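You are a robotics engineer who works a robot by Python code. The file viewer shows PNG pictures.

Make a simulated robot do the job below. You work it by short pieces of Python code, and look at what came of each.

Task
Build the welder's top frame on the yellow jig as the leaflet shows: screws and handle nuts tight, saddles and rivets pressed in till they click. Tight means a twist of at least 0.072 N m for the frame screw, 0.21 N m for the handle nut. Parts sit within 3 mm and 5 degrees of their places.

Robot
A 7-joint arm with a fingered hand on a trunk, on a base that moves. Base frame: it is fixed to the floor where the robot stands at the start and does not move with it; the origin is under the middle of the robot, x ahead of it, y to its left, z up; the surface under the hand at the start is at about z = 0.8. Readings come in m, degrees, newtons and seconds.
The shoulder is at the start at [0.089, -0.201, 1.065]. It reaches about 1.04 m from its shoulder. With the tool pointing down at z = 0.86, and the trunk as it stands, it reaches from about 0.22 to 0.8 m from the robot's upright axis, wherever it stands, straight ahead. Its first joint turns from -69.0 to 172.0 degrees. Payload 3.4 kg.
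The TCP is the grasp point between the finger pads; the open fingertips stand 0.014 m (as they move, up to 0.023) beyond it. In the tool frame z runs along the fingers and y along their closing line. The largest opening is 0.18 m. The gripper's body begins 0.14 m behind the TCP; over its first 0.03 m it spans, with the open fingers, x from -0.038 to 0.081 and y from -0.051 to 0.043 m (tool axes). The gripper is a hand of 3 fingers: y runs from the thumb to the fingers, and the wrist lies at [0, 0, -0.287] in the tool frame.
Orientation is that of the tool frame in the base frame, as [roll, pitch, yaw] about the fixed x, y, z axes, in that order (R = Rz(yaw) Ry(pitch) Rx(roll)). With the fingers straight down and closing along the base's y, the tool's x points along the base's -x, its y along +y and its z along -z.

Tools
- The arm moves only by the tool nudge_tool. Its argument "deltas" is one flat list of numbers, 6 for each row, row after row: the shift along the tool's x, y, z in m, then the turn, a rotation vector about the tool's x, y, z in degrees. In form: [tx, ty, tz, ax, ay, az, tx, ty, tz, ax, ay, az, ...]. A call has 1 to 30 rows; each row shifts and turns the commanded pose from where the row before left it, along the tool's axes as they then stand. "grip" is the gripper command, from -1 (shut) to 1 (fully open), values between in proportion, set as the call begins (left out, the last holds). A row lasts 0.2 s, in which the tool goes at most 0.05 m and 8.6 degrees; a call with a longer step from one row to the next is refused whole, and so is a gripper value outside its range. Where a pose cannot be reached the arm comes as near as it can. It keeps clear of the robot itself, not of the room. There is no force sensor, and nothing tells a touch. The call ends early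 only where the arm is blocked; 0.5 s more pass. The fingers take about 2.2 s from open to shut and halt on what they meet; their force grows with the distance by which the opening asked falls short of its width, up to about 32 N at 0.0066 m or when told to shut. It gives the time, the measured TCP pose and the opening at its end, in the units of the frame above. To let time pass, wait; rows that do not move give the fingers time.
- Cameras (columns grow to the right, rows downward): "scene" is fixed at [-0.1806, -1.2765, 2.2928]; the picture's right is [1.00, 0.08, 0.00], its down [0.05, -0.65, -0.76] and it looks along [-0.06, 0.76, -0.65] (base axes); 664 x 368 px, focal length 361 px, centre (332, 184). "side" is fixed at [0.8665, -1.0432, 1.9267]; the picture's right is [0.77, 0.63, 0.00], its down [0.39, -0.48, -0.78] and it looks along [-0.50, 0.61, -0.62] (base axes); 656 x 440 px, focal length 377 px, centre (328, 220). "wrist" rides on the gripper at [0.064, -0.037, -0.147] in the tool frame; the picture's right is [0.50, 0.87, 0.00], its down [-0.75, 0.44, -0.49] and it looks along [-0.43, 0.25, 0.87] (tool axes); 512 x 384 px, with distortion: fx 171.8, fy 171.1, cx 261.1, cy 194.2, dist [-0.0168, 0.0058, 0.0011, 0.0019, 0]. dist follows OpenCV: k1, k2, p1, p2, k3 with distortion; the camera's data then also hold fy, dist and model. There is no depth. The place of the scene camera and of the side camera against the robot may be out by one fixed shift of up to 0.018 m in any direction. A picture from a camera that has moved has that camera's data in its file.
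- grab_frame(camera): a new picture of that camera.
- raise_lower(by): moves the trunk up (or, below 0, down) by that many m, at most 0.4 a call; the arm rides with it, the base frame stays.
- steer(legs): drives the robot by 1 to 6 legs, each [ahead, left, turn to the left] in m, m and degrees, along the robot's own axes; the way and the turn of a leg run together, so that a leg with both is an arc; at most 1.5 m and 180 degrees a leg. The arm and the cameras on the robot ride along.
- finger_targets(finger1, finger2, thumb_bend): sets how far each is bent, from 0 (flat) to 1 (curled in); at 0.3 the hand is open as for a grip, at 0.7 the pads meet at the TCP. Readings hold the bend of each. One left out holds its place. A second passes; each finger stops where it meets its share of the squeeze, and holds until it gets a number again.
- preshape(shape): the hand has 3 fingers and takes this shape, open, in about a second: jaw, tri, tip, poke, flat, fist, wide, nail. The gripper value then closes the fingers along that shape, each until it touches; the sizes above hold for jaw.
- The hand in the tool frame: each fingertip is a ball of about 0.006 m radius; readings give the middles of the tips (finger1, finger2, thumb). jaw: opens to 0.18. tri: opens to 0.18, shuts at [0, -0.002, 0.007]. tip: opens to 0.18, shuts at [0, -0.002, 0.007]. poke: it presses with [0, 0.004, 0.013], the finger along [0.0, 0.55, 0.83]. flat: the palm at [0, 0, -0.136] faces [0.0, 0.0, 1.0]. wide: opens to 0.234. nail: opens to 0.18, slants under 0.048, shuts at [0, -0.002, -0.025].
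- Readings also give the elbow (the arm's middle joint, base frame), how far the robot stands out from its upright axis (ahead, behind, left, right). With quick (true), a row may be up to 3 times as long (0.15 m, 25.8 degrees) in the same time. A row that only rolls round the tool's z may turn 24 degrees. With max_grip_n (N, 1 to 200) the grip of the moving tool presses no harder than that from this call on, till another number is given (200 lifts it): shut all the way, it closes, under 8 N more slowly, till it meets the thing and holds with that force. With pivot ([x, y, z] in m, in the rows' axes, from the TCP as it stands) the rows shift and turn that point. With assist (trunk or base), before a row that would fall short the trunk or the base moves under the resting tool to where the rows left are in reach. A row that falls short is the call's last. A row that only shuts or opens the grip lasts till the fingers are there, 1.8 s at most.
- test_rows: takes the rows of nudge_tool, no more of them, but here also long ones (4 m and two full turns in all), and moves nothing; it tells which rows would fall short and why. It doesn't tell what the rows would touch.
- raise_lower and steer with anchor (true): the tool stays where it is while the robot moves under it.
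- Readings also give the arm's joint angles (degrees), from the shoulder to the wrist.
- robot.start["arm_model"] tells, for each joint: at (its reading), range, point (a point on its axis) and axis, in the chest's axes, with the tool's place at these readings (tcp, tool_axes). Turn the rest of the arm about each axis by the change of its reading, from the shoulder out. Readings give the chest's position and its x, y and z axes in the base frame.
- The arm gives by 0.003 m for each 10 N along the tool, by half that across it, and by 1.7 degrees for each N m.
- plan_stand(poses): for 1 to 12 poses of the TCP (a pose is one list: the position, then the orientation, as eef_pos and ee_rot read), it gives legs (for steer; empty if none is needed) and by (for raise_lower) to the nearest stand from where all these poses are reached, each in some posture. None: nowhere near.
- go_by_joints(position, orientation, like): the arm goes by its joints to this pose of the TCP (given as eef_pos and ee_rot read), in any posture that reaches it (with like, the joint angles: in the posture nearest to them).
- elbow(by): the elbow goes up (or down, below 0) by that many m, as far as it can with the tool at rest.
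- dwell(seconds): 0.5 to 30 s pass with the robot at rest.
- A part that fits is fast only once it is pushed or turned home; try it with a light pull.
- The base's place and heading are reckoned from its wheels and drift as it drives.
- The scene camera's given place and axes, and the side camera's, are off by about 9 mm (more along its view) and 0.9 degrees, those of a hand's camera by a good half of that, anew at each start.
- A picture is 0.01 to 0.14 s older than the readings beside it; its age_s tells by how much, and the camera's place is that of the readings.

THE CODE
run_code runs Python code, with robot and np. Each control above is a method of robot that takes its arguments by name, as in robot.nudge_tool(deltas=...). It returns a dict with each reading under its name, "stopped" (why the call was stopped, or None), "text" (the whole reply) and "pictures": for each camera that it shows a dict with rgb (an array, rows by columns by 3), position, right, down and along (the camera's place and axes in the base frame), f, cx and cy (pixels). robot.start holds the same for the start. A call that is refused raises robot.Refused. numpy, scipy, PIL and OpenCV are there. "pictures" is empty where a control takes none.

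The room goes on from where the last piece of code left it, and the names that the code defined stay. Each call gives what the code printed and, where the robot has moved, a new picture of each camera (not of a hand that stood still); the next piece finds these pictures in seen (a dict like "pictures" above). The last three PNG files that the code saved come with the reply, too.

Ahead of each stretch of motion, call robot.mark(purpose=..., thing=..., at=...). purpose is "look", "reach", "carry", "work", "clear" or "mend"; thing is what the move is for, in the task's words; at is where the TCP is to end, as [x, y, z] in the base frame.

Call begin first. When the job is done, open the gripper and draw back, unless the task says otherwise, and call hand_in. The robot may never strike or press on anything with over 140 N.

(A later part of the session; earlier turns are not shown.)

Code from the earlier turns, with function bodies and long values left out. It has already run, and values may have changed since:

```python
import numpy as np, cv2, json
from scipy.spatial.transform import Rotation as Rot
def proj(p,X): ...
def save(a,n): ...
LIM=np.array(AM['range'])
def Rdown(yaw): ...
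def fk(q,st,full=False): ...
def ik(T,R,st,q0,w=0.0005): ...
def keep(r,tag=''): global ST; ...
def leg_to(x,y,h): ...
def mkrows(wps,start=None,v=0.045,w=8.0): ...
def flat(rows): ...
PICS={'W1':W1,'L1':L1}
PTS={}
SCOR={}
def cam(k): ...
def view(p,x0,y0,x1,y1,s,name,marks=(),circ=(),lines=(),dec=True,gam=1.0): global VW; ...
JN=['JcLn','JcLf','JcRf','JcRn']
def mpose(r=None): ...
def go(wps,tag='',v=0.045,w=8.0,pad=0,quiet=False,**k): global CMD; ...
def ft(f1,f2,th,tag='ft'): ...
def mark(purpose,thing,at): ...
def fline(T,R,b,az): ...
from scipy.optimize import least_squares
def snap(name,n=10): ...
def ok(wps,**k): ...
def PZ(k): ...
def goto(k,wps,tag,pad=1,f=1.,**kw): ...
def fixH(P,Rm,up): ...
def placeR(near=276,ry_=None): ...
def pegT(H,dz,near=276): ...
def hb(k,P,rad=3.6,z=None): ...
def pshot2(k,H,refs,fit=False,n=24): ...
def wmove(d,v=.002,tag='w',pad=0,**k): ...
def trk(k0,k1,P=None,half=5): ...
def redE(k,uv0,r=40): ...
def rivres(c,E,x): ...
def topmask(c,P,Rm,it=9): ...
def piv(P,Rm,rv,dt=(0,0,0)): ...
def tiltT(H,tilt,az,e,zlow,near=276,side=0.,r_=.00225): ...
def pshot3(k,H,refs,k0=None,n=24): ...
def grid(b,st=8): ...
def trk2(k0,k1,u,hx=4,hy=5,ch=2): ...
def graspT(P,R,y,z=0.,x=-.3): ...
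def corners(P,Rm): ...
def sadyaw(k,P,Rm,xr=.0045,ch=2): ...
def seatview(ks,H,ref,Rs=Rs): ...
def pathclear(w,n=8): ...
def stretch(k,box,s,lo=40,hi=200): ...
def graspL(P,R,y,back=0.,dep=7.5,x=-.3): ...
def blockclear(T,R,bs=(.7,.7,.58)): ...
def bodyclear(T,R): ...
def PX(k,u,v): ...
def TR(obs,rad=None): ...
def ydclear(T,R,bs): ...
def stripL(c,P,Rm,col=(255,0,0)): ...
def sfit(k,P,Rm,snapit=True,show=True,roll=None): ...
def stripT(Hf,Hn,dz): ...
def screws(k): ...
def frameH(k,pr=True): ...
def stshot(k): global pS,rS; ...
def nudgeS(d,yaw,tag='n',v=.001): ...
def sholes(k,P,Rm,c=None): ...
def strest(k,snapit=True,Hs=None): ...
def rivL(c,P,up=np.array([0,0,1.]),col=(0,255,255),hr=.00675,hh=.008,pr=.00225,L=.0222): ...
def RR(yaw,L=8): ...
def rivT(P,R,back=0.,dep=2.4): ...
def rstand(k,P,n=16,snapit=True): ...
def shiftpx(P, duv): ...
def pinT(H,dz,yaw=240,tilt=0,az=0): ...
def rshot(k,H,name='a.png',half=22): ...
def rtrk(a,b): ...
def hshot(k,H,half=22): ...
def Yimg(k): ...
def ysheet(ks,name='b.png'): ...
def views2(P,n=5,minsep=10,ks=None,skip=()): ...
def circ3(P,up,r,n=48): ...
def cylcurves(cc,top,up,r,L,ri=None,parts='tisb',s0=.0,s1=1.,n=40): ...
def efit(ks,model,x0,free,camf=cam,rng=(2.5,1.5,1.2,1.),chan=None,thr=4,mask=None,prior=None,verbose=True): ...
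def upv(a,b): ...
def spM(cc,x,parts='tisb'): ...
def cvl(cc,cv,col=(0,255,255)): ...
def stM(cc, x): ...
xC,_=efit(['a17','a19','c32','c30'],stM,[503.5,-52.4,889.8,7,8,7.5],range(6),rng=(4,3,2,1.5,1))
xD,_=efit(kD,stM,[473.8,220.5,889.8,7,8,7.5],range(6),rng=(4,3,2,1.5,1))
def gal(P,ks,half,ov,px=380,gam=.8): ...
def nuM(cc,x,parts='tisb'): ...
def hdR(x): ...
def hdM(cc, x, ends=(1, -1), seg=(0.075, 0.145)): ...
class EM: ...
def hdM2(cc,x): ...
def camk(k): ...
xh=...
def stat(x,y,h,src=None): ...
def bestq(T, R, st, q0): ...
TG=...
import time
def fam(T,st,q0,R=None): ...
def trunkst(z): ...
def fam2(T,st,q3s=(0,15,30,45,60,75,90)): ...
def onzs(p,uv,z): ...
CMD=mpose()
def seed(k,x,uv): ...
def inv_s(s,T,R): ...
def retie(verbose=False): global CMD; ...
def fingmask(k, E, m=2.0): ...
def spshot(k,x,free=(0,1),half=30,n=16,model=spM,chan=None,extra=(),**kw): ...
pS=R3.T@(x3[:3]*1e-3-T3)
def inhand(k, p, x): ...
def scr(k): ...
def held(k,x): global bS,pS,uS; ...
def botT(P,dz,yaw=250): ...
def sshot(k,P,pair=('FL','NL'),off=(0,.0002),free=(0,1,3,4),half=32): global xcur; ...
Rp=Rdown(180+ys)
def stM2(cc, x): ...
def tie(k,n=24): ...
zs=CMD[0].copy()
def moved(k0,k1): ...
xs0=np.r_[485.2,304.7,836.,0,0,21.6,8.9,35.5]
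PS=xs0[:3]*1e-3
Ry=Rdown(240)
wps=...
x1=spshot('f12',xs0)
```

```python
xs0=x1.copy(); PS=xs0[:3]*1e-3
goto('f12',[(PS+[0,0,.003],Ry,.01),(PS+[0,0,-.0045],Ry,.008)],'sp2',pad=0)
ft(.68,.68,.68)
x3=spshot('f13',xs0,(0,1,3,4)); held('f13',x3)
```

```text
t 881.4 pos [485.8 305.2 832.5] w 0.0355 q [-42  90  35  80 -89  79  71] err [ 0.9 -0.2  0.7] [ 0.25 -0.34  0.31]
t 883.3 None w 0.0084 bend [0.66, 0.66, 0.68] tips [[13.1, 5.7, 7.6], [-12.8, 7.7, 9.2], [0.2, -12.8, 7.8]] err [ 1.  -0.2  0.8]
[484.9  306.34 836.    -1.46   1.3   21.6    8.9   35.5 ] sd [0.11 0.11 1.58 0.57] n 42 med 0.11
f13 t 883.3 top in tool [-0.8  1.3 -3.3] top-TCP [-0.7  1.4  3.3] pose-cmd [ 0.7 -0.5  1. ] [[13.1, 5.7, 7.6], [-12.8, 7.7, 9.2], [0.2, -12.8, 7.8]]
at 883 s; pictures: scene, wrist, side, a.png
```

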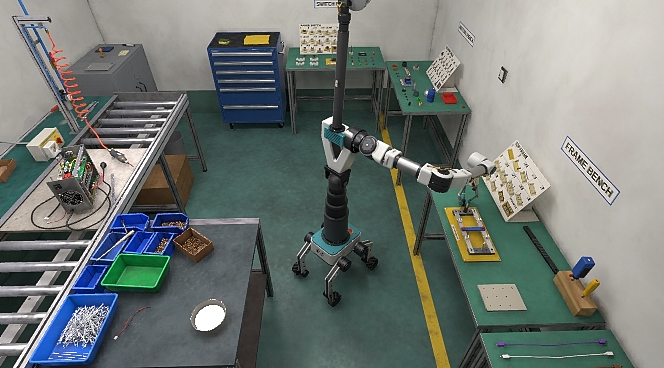

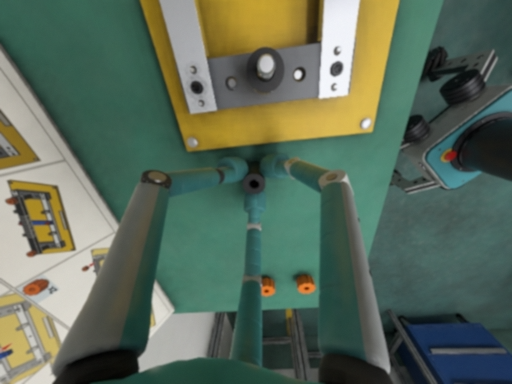

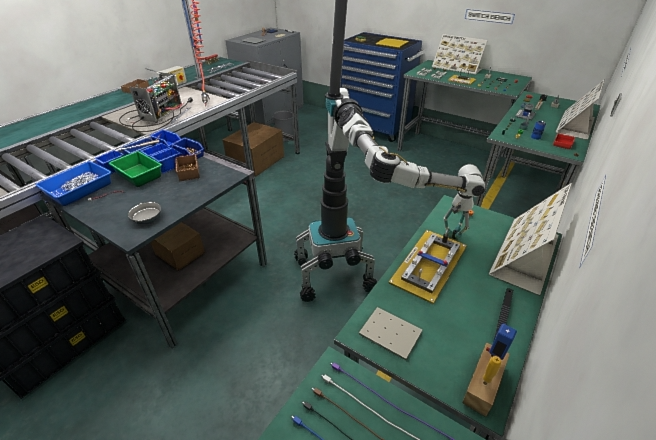

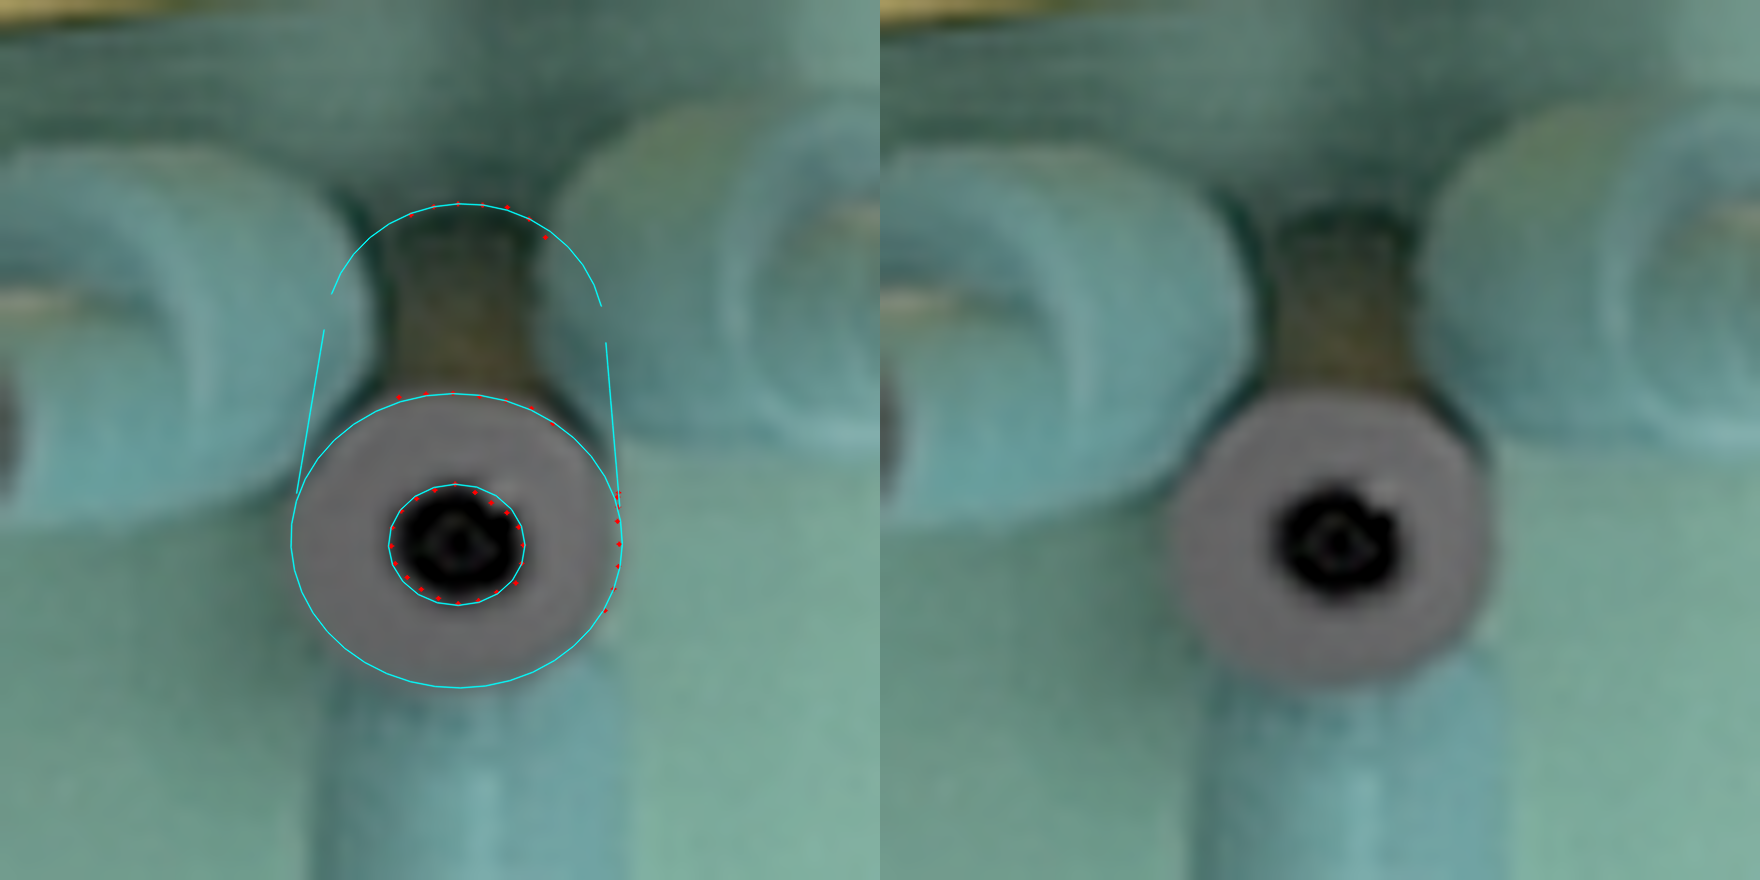

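```python
Ct=xC[:3]*1e-3
mark('carry','second spacer',Ct+[0,0,-.032])
Tt=Ct+[0,.022,.046]
wps=[(CMD[0]+[0,0,.01],Ry,.01),(CMD[0]+[.002,-.008,.075],Ry,.03),(np.array([.495,.25,.941]),Ry,.04),(Tt+[-.002,.04,.002],Ry,.045),(Tt,Ry,.025)]
print(ok(wps)); go(wps,'csp2',pad=1)
cc=tie('f14'); s4=scr('f14'); print({n:np.round(s4[n]*1e3,2) for n in s4})
xc,_=efit(['f14'],stM,xC,[0,1],rng=(2,1.5,1),thr=3)
x4,ob_=efit(['f14'],spM,inhand('f14',pS,x3),[0,1,3,4],rng=(3,2,1.5,1),mask=fingmask); E,_,gd,_=ob_['f14']
save(np.hstack([view(PICS['f14'],228,128,280,200,14,None,gam=.7,lines=cvl(cc,stM(cc,xc))+cvl(cc,spM(cc,x4)),marks=[(e,(255,0,0)) for e in E[gd]]),view(PICS['f14'],228,128,280,200,14,None,gam=.7)]),'a.png')
```

```text
True
t 887.6 pos [502.5 -31.  937.8] w 0.0077 q [ -42   68   85   59 -124  111   22] err [-0.1 -1.1  0.5] [-0.15 -0.02  0.24]
f14 t 887.6 JcLn-JcLf:33 JcLf-JcRf:60 JcRf-JcRn:70 JcRn-JcLn:43  pose [502.4 -31.  937.8] pose-cmd [-0.3 -1.1  0.5] [[13.1, 5.7, 7.6], [-12.8, 7.7, 9.2], [0.2, -12.8, 7.8]]
{'NR': array([451.14, -57.34, 831.5 ]), 'FR': array([554.5 , -46.31, 831.5 ]), 'NL': array([423.43, 215.17, 831.5 ])}
[502.46 -51.74 891.34   6.2    7.9    7.78] sd [0.16 0.15] n 49 med 0.13
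[501.55 -29.28 941.08  -0.66   0.96  21.6    8.9   35.5 ] sd [0.09 0.09 0.57 0.29] n 63 med 0.11
at 888 s; pictures: scene, wrist, side, a.png
```

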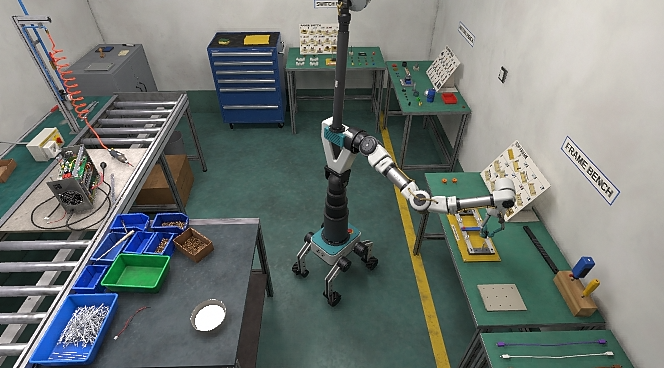

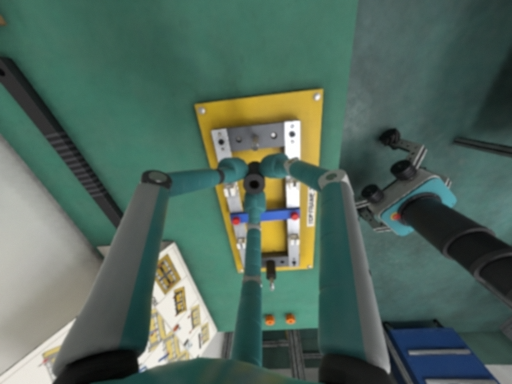

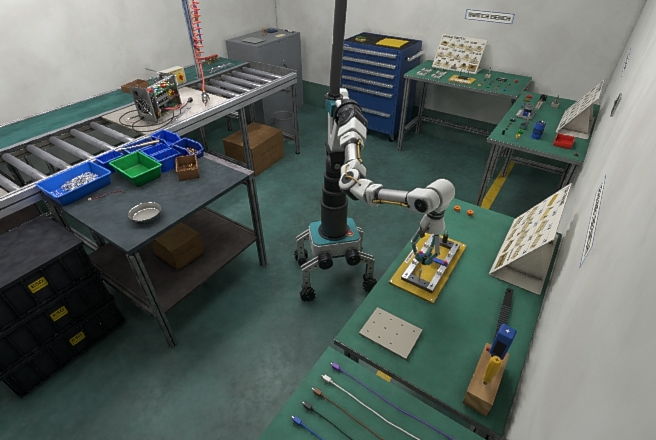

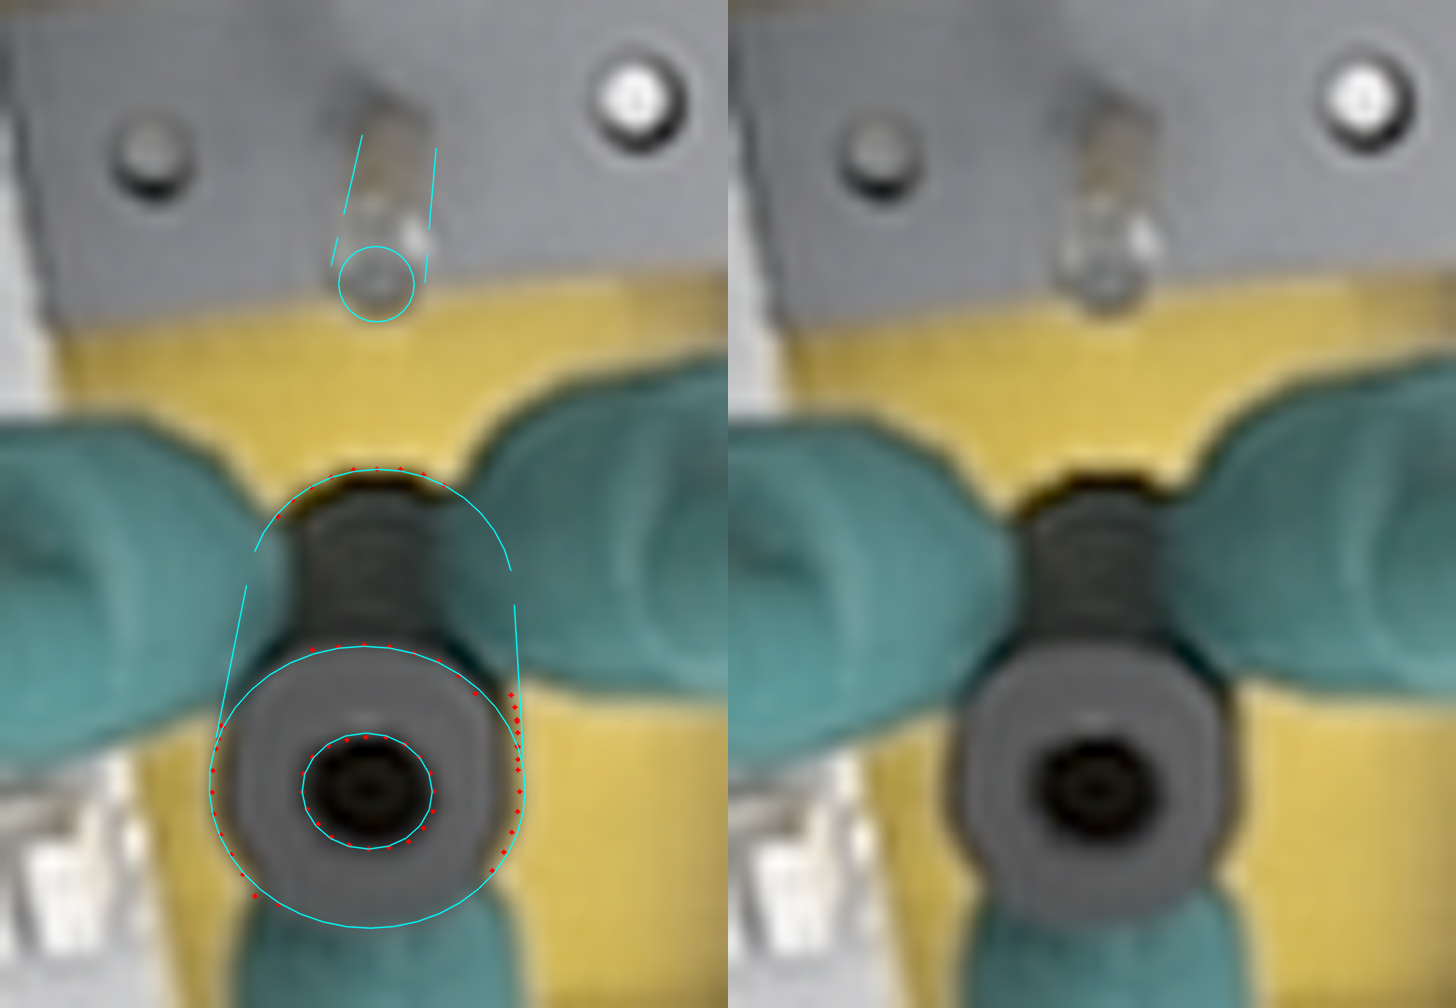

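```python
Ct=np.array([.5026,-.0518,.8914]); held('f14',x4)
goto('f14',[botT(Ct+[0,.004,0],9,240)+(.012,),botT(Ct,4.,240)+(.005,)],'csp2',pad=1)
Cn=sshot('f15',Ct,('FR','NR'),(-.0002,0))
```

```text
t 888.9 pos [504.7 -53.2 926.7] w 0.0077 q [ -43   69   86   53 -125  110   18] err [ 1.  -0.7 -0.4] [-0.04 -0.02  0.41]
screws seen ['NR', 'NL']
[503.28 -51.86 930.92  -0.28   0.5   21.6    8.9   35.5 ] sd [0.09 0.1  0.98 0.35] n 62 med 0.2
f15 t 888.9 bore minus stud [ 0.86 -0.37  4.02] tilt [-0.3  0.5] pose-cmd [ 0.5 -1.   0.5] [[13.1, 5.7, 7.6], [-12.8, 7.7, 9.2], [0.2, -12.8, 7.8]]
at 889 s; pictures: scene, wrist, side, a.png
```

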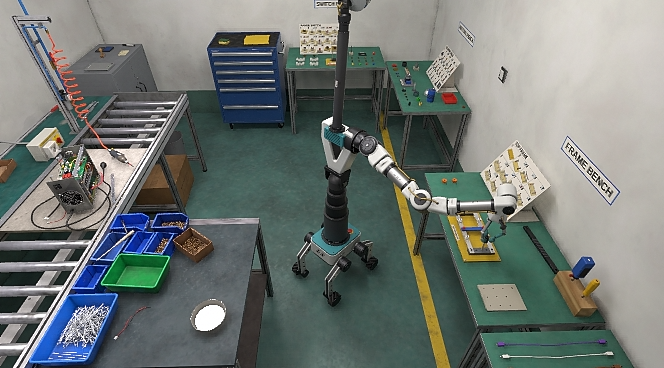

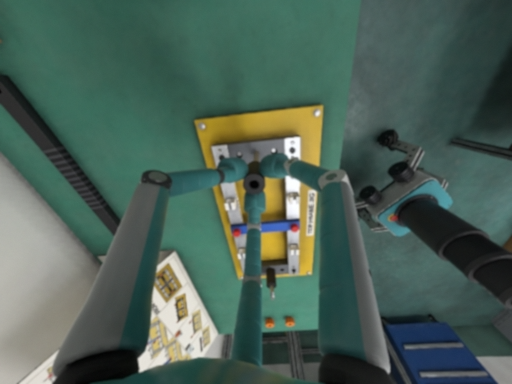

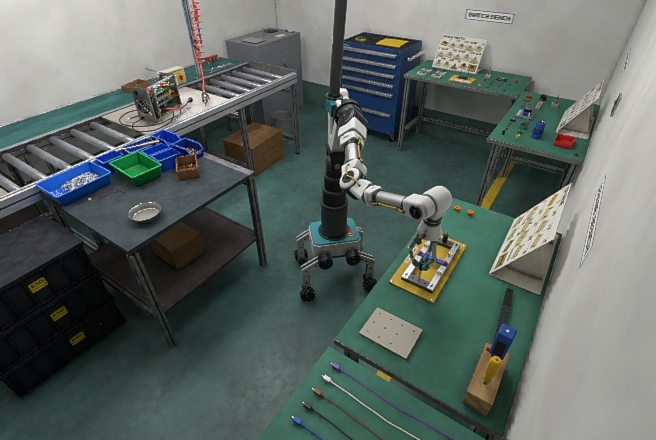

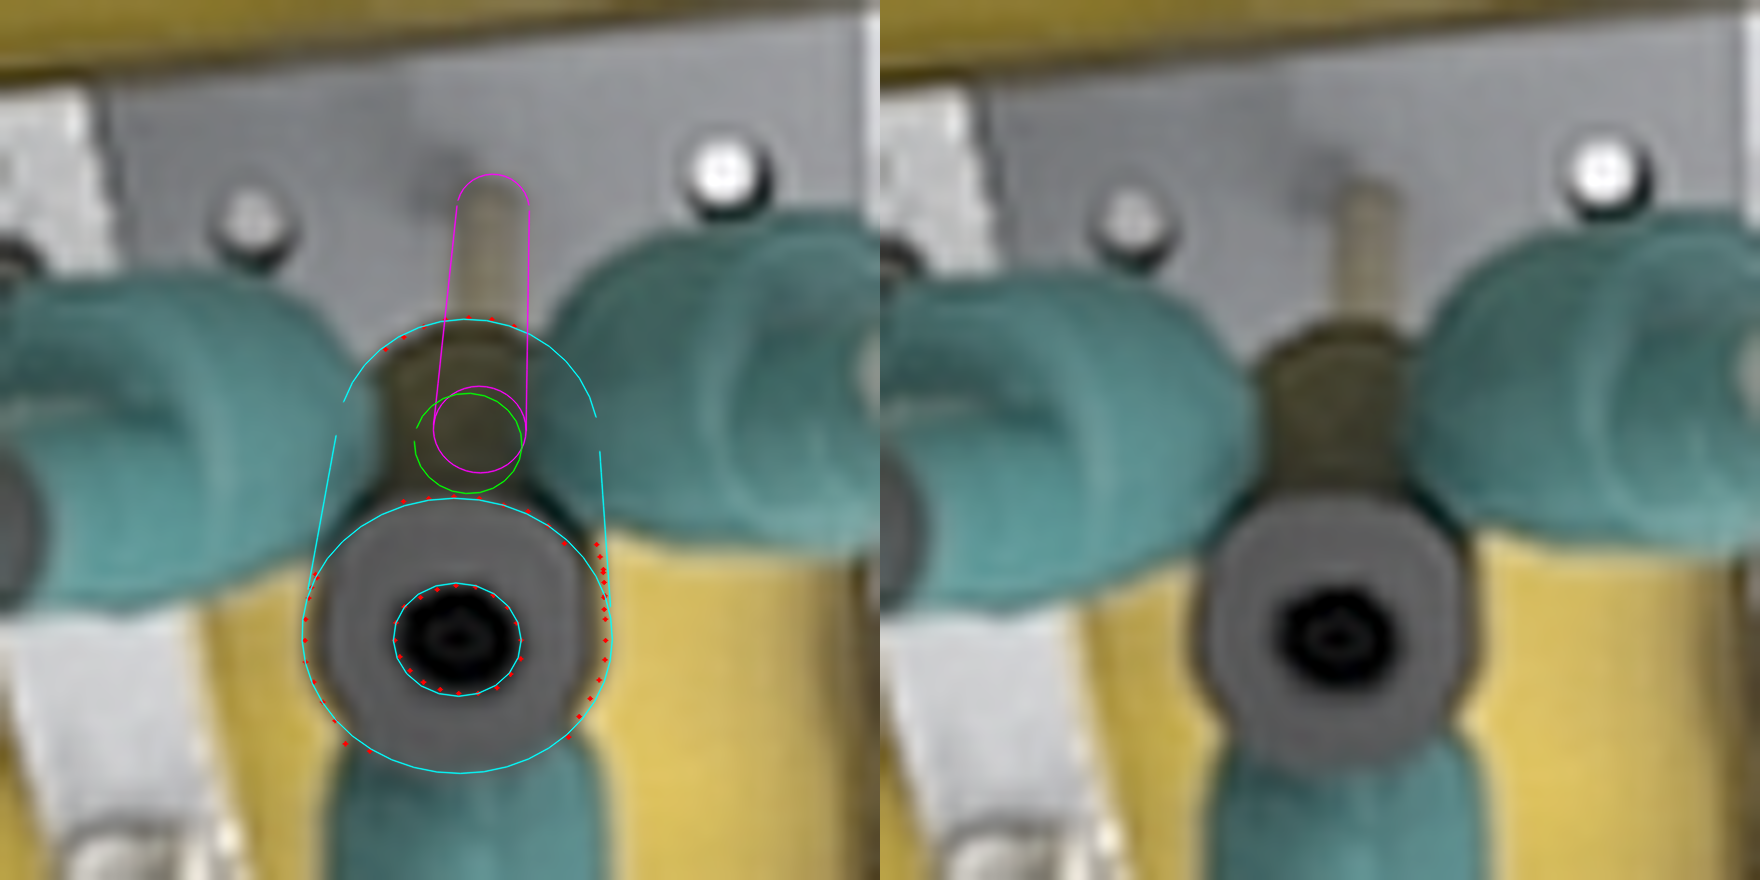

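```python
held('f15',xcur)
go([(CMD[0]+[-.0007,.0005,-.002],CMD[1],.002),(CMD[0]+[-.0007,.0005,-.010],CMD[1],.003)],'isp',pad=1)
Cn=sshot('f16',Ct,('FR','NR'),(-.0002,0))
```

```text
t 890.3 pos [502.1 -52.8 917. ] w 0.005 q [ -42   68   84   54 -124  108   18] err [-0.8 -0.7 -0.1] [-0.18 -0.06  0.3 ]
stud from screws [501.81 -50.89 891.4 ] span 102.4
[501.33 -50.79 920.21  -1.89   0.93  21.6    8.9   35.5 ] sd [0.09 0.11 1.39 0.52] n 53 med 0.2
f16 t 890.3 bore minus stud [ 0.68 -0.47 -6.66] tilt [-1.9  0.9] pose-cmd [-0.3 -1.1 -0.2] [[11.5, 3.7, 8.9], [-12.8, 7.3, 7.0], [0.5, -10.7, 8.1]]
at 890 s; pictures: scene, wrist, side, a.png
```

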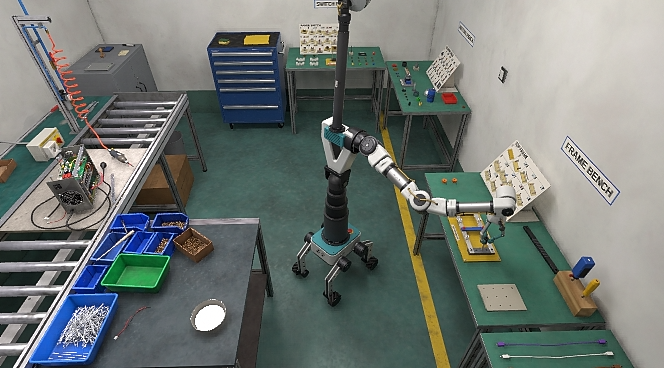

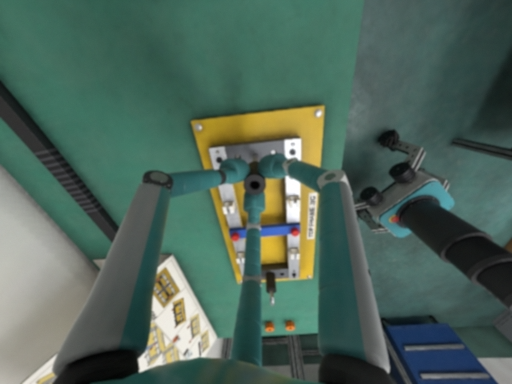

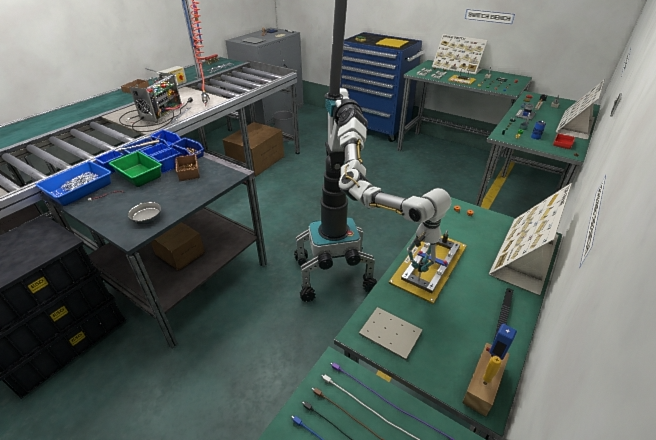

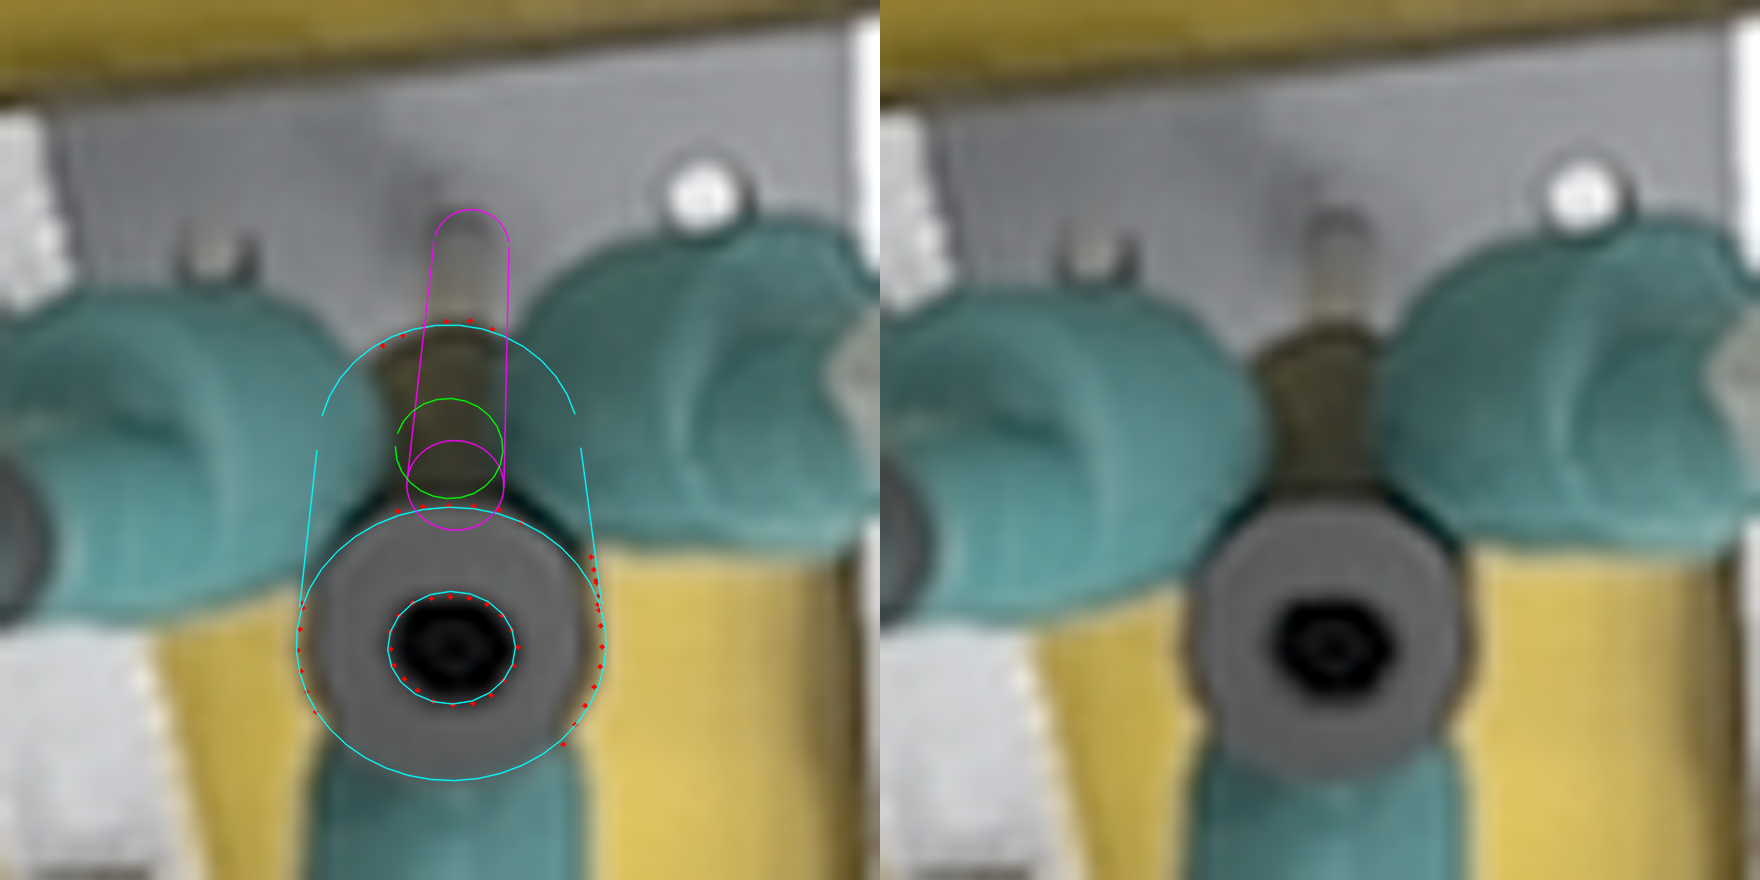

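```python
T,R=PZ('f16'); dz=.8633-xcur[2]*1e-3
go([(CMD[0]+[.0008,-.0006,-.012],CMD[1],.006),(CMD[0]+[.0008,-.0006,dz+.006],CMD[1],.012),(CMD[0]+[.0008,-.0006,dz-.0008],CMD[1],.004)],'isp',pad=1)
Cn=sshot('f17',Ct,('FR','NR'),(-.0002,0))
```

```text
t 892.8 pos [504.8 -53.6 860.2] w 0.0056 q [ -39   66   76   52 -122  102   18] err [ 1.  -0.9  0.8] [-0.18 -0.06  0.3 ]
screws seen ['NL']
[502.39 -52.32 863.51  -0.36   0.04  21.6    8.9   35.5 ] sd [0.14 0.13 2.04 1.29] n 35 med 0.12
f17 t 892.8 bore minus stud [  0.01  -0.55 -63.38] tilt [-0.4  0. ] pose-cmd [ 0.8 -0.9  0.8] [[12.6, 6.4, 8.0], [-12.0, 2.8, 7.3], [0.5, -10.7, 8.1]]
at 893 s; pictures: scene, wrist, side, a.png
```

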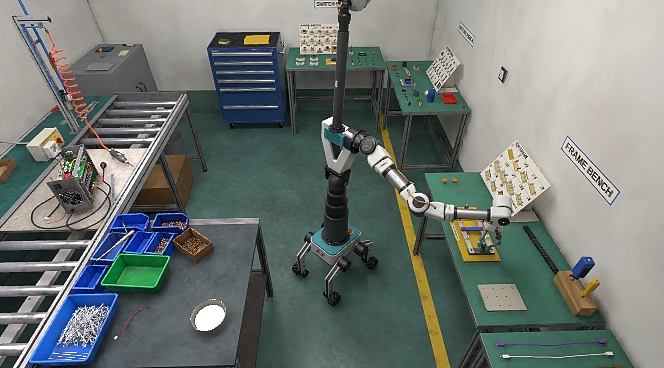

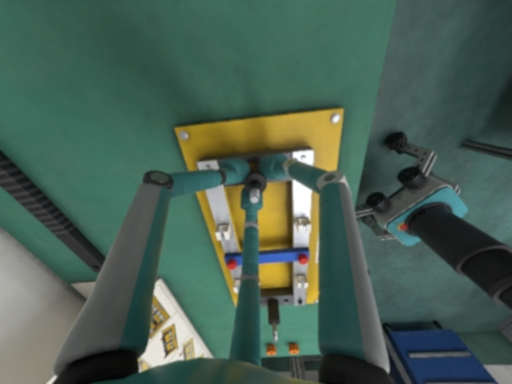

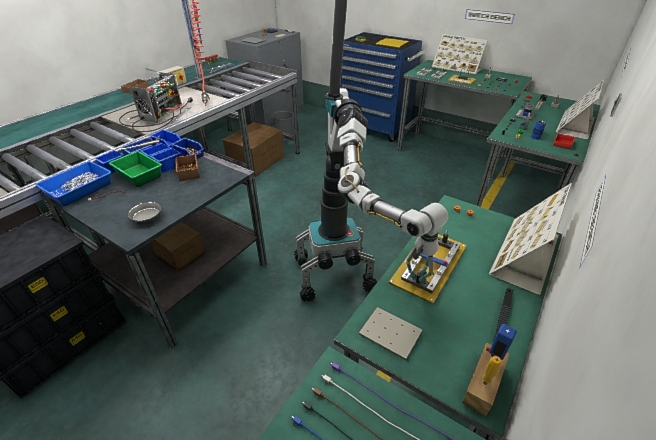

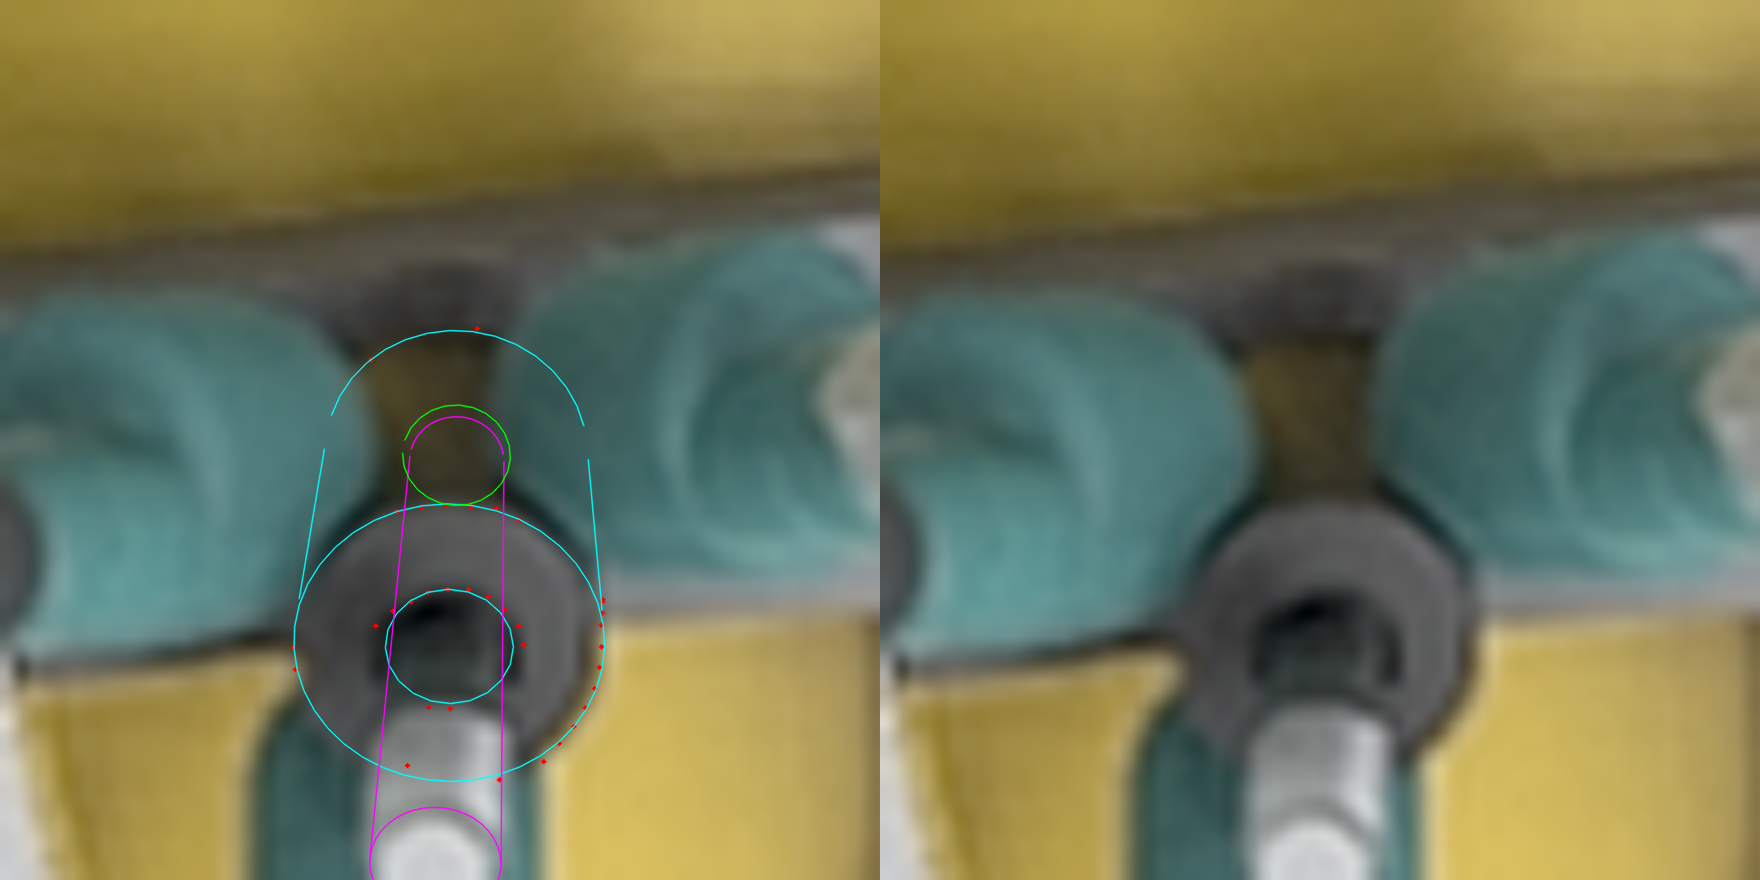

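```python
TG['M']=(.488,.084,.905); TG['C']=(.503,-.052,.915); TG['D']=(.474,.22,.915)
t0=time.time(); RES=[]
for z in (1.2,1.26):
  for x in (-.05,-.10):
    for y in (.16,.24,.32):
      for h in (50,57,64):
        st=stat(x,y,h,trunkst(z)); o={}
        for n in ('Hd','N1','N0','C','M','D'):
            o[n]=int(fam2(np.array(TG[n]),st,(10,30,50,70,90) if n in 'CMD' else (0,15,30,50))[0])
            if o[n]<1: break
        RES.append(((z,x,y,h),o))
for k,o in sorted(RES,key=lambda t:(-min(t[1].values()),-len(t[1])))[:14]: print(k,o)
print(time.time()-t0)
```

```text
(1.2, -0.05, 0.24, 50) {'Hd': 22, 'N1': 1, 'N0': 3, 'C': 1, 'M': 3, 'D': 14}
(1.26, -0.05, 0.32, 57) {'Hd': 4, 'N1': 9, 'N0': 10, 'C': 1, 'M': 5, 'D': 1}
(1.26, -0.05, 0.24, 64) {'Hd': 27, 'N1': 8, 'N0': 9, 'C': 2, 'M': 6, 'D': 0}
(1.2, -0.05, 0.16, 64) {'Hd': 26, 'N1': 10, 'N0': 8, 'C': 3, 'M': 0}
(1.2, -0.05, 0.24, 57) {'Hd': 34, 'N1': 12, 'N0': 10, 'C': 3, 'M': 0}
(1.2, -0.05, 0.32, 50) {'Hd': 22, 'N1': 13, 'N0': 11, 'C': 3, 'M': 0}
(1.2, -0.1, 0.16, 64) {'Hd': 19, 'N1': 9, 'N0': 11, 'C': 3, 'M': 0}
(1.2, -0.05, 0.24, 64) {'Hd': 13, 'N1': 17, 'N0': 19, 'C': 0}
(1.2, -0.05, 0.32, 57) {'Hd': 21, 'N1': 17, 'N0': 22, 'C': 0}
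(1.2, -0.1, 0.16, 57) {'Hd': 13, 'N1': 3, 'N0': 4, 'C': 0}
(1.26, -0.05, 0.32, 64) {'Hd': 6, 'N1': 16, 'N0': 15, 'C': 0}
(1.2, -0.05, 0.16, 57) {'Hd': 30, 'N1': 0}
(1.26, -0.05, 0.16, 64) {'Hd': 31, 'N1': 0}
(1.26, -0.05, 0.24, 57) {'Hd': 25, 'N1': 0}
20.709632635116577
at 893 s; pictures: none, as the robot has not moved
```

```python
cc=cam('f7')
def gridlines(cc,z=.801):
    L=[]
    for x in (.85,.9,.95,1.0): L.append((proj(cc,np.c_[np.full(30,x),np.linspace(-.2,.25,30),np.full(30,z)]),(255,0,0) if x==.9 else (255,255,0)))
    for y in (0,.15): L.append((proj(cc,np.c_[np.linspace(.7,1.,30),np.full(30,y),np.full(30,z)]),(0,255,255)))
    return L
save(np.hstack([view(PICS['f7'],0,200,300,384,3.2,None,lines=gridlines(cc)),cv2.resize(view(PICS['f17'],0,100,200,384,3,None,lines=gridlines(cam('f17'))),(414,589))[:589]]),'a.png')
```

```text
at 893 s; pictures: a.png
```

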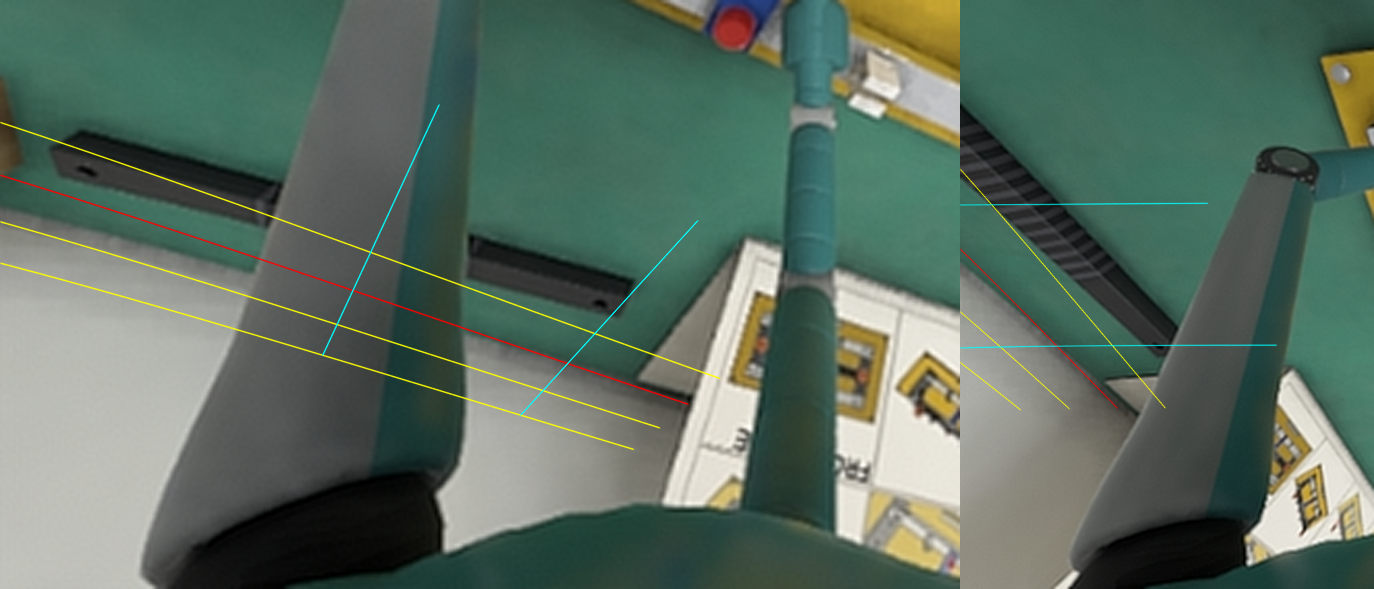

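```python
def track(st,q,path,n=8):
    T0,R0=path[0][:2]; q,e=ik(T0,R0,st,q); out=[]
    for T1,R1 in [p[:2] for p in path[1:]]:
        rv=Rot.from_matrix(R0.T@R1).as_rotvec(); em=0
        for i in range(1,n+1): q,e=ik(T0+(T1-T0)*i/n,R0@Rot.from_rotvec(rv*i/n).as_matrix(),st,q); em=max(em,e)
        out.append((np.round(q).astype(int),round(em,4))); T0,R0=T1,R1
    return out
Hm=xh[:3]*1e-3
for x,y,h in [(-.047,-.023,42),(-.04,.07,45),(-.04,-.05,35),(-.04,.0,30)]:
    st=stat(x,y,h); print((x,y,h))
    path=[(np.array([.504,-.053,.93]),Rdown(240)),(np.array([.504,-.053,.93]),Rdown(240)),(np.array([.65,-.03,.93]),Rdown(350)),(Hm+[0,0,.06],Rdown(100.8)),(Hm,Rdown(100.8)),(Hm+[-.02,0,.1],Rdown(100.8)),(np.array([.488,.084,.91]),Rdown(96)),(np.array([.488,.084,.875]),Rdown(96))]
    for o in track(st,[-51,93,57,114,-88,91,99],path): print('  ',*o)
```

```text
(-0.047, -0.023, 42)
   [-51  93  57 115 -88  91 100] 0.0
   [-58 106  57  86 -82  85 -28] 0.0
   [ -66  136   17   42  -33   67 -172] 0.0051
   [ -66  138    6   50  -25   55 -172] 0.0176
   [ -59  135   15   47  -35   70 -170] 0.0132
   [ -31  144    6  111  -51   45 -119] 0.0
   [ -36  145    6  110  -53   40 -118] 0.0
(-0.04, 0.07, 45)
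   [-53  71  69 120 -94 104  87] 0.0
   [-55  88  63  91 -91  94 -36] 0.0
   [ -66  116   41   46  -62   75 -171] 0.0
   [ -66  119   25   49  -49   63 -172] 0.0067
   [ -53  115   30   54  -62   76 -168] 0.0035
   [ -28   98   27  118  -86   82 -108] 0.0
   [ -32   99   25  118  -88   77 -108] 0.0
(-0.04, -0.05, 35)
   [-57 109  58 111 -83  83 103] 0.0
   [-66 120  62  81 -79  82 -27] 0.0
   [ -66  147   13   45  -25   62 -172] 0.019
   [ -66  147    8   54  -21   49 -172] 0.0342
   [ -66  147   20   40  -31   72 -170] 0.0292
   [ -43  147   25  103  -56   52 -114] 0.0
   [ -48  146   27  103  -60   50 -111] 0.0
(-0.04, 0.0, 30)
   [-57 109  58 111 -83  83  97] 0.0
   [-66 122  62  80 -78  82 -32] 0.0
   [ -66  147   18   46  -31   61 -172] 0.0245
   [ -66  147   12   55  -26   48 -172] 0.04
   [ -66  147   24   42  -35   71 -171] 0.0349
   [ -42  147   25  105  -56   51 -117] 0.0
   [ -47  147   26  105  -60   49 -115] 0.0
at 893 s; pictures: none, as the robot has not moved
```

```python
Q=fline(np.zeros(3),np.eye(3),.6,270); print(np.round(Q[::8]*1e3))
def famR(T,R,st,q7):
    out=[]
    for q3 in range(0,91,15):
        q=np.array([-45,100,q3,80,-70,70,q7],float)
        def f(q): t,r=fk(q,st); return np.r_[t-T,.2*Rot.from_matrix(r@R.T).as_rotvec(),.002*np.radians(q[2]-q3)]
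        def J(q):
            t,r,pts,axs=fk(q,st,True); return np.radians(1)*np.vstack([np.array([np.cross(a,t-p) for a,p in zip(axs,pts)]).T,.2*np.array(axs).T,.002*np.eye(7)[2]])
        s=least_squares(f,np.clip(q,LIM[:,0]+1,LIM[:,1]-1),jac=J,bounds=(LIM[:,0],LIM[:,1]),max_nfev=40)
        if np.linalg.norm(s.fun[:6])<.001: out.append((min((s.x-LIM[:,0]).min(),(LIM[:,1]-s.x).min()),s.x))
    return max(out,key=lambda t:t[0]) if out else (-99,np.zeros(7))
for x,y,h,z in [(-.04,.07,50,1.2),(-.02,.0,50,1.2),(-.02,-.05,55,1.2),(-.02,-.1,62,1.2),(0,.0,55,1.2),(0.02,-.02,55,1.2),(-.02,.0,50,1.13),(-.02,-.05,55,1.13)]:
    st=stat(x,y,h,trunkst(z)); a=famR(Hm,Rdown(100.8),st,-160); b=famR(np.array([.488,.084,.905]),Rdown(96),st,-110)
    print((x,y,h,z),int(a[0]),np.round(a[1]).astype(int),int(b[0]),np.round(b[1]).astype(int))
```

```text
[[  -0.  -28.    7.]
 [  -0.  -35.   -3.]
 [  -0.  -42.  -14.]
 [  -0.  -49.  -25.]
 [  -0.  -54.  -39.]
 [  -0.  -59.  -55.]
 [  -0.  -64.  -71.]
 [  -0.  -58.  -90.]
 [  -0.  -49. -112.]
 [  -0.  -39. -134.]]
(-0.04, 0.07, 50, 1.2) -99 [0 0 0 0 0 0 0] 23 [   5  111  -17  120  -79   67 -112]
(-0.02, 0.0, 50, 1.2) 2 [ -61  121   15   53  -42   60 -170] 25 [ -34  105   30  118  -84   76 -100]
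(-0.02, -0.05, 55, 1.2) 6 [ -60  118   14   53  -43   60 -166] 27 [-35 106  30 116 -83  75 -96]
(-0.02, -0.1, 62, 1.2) 9 [ -57  112   15   53  -49   62 -161] 29 [-34 103  30 115 -84  78 -93]
(0, 0.0, 55, 1.2) 9 [ -50  109   15   61  -57   62 -162] 20 [-28  92  30 124 -90  87 -96]
(0.02, -0.02, 55, 1.2) 14 [ -49  109   15   65  -60   61 -157] 18 [-45  97  45 125 -88  84 -91]
(-0.02, 0.0, 50, 1.13) 11 [ -55  108   45   59  -73   78 -160] 22 [-29  98  45 122 -81  92 -99]
(-0.02, -0.05, 55, 1.13) 14 [ -45  108   30   59  -68   75 -158] 24 [-17 102  30 120 -79  87 -96]
at 893 s; pictures: none, as the robot has not moved
```

```python
mark('clear','second spacer',CMD[0]+[0,0,.065])
z0=CMD[0].copy()
r=keep(robot.nudge_tool(deltas=flat([np.zeros(6)]*2+mkrows([(z0+[0,0,.02],CMD[1],.01),(z0+[0,0,.065],CMD[1],.025)])[0]),grip=-.47),'up'); CMD=(z0+[0,0,.065],CMD[1])
cc=tie('f18')
x,_=efit(['f18'],spM,[502.6,-51.8,863.3,0,0,21.6,8.9,35.5],[0,1],rng=(2,1.5,1),mask=fingmask,thr=3)
view(PICS['f18'],228,138,284,194,15,'a.png',gam=.7,lines=cvl(cc,spM(cc,x))+cvl(cc,stM(cc,np.r_[Ct*1e3,xD[3:]]),(255,0,255)))
leg=leg_to(-.04,.08,50); print(leg)
```

```text
f18 t 895.6 JcLn-JcLf:11 JcLf-JcRf:59 JcRf-JcRn:70 JcRn-JcLn:38  pose [504.2 -53.6 924.4] pose-cmd [ 0.5 -1.  -0. ] [[25.7, 14.6, 8.1], [-27.1, 14.4, 7.3], [0.5, -30.0, 8.0]]
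[502.62 -52.46 863.3    0.     0.    21.6    8.9   35.5 ] sd [0.1  0.15] n 78 med 0.17
[-0.07667792272191151, -0.3588294344218496, -0.3999999999999986]
at 896 s; pictures: scene, wrist, side, a.png
```

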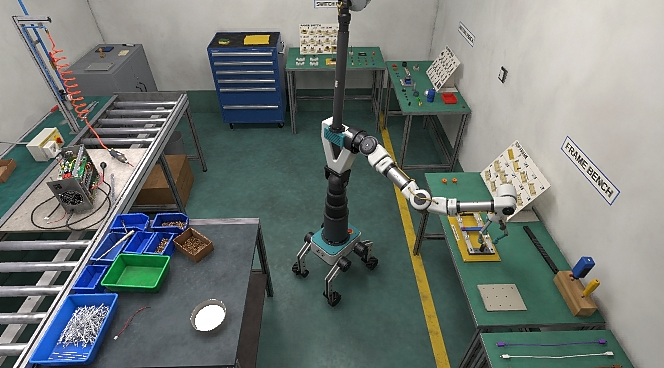

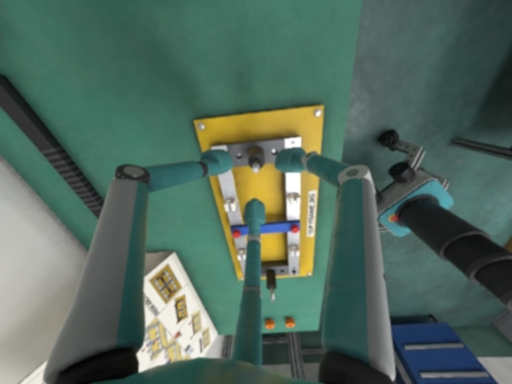

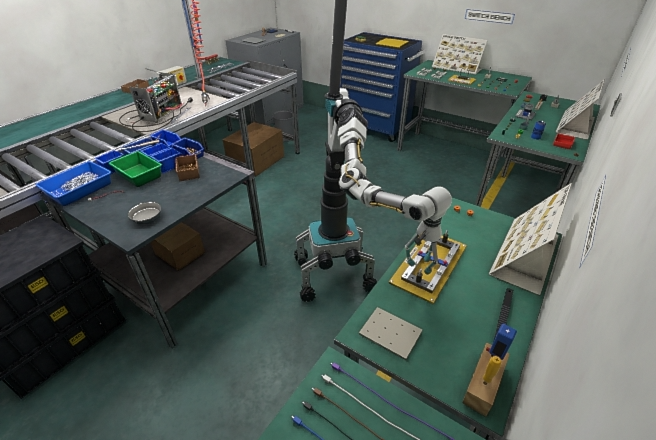

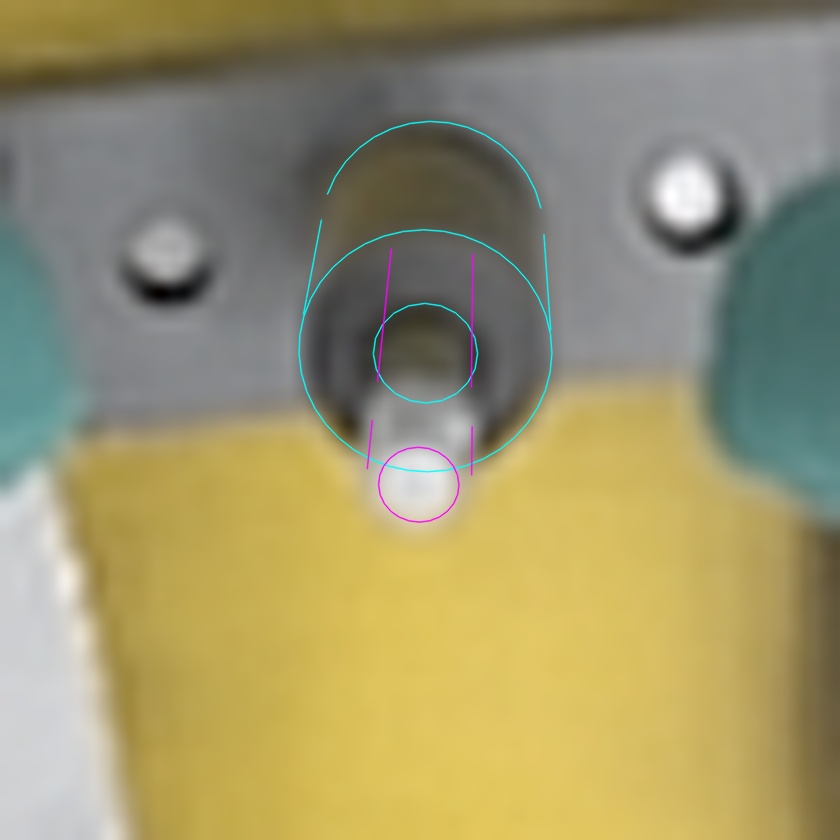

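```python
mark('reach','handle',Hm+[0,0,.003])
wps=[(np.array([.565,-.03,.922]),Rdown(252),.03)]
print(ok(wps)); go(wps,'toh')
r=keep(robot.steer(legs=[leg],anchor=True),'standD'); print(r['time'],r['stopped'],r['robot x, y, heading'],r['eef_pos'],r['ee_rot'],r['joint angles'])
CUR='D'; SCOR['D']=SCOR['C'].copy(); CMD=mpose(); snap('g0',24)
cc=cam('g0'); view(PICS['g0'],100,40,400,340,3,'a.png',marks=[(proj(cc,PTS[n]),(255,0,0)) for n in JN]); pass
```

```text
True
t 896.8 pos [566.2 -31.5 921.7] w 0.0457 q [ -39   81   71   36 -117  100    4] err [ 1.2 -1.5 -0.3] [-0.    0.32 -0.15]
904.8 None [-0.0302, 0.0802, 50.3] [0.5695, -0.0347, 0.9225] [-179.9, -0.1, -108.2] [-35.3, 64.6, 60.1, 112.3, -102.9, 113.4, 68.3]
at 905 s; pictures: scene, wrist, side, a.png
```

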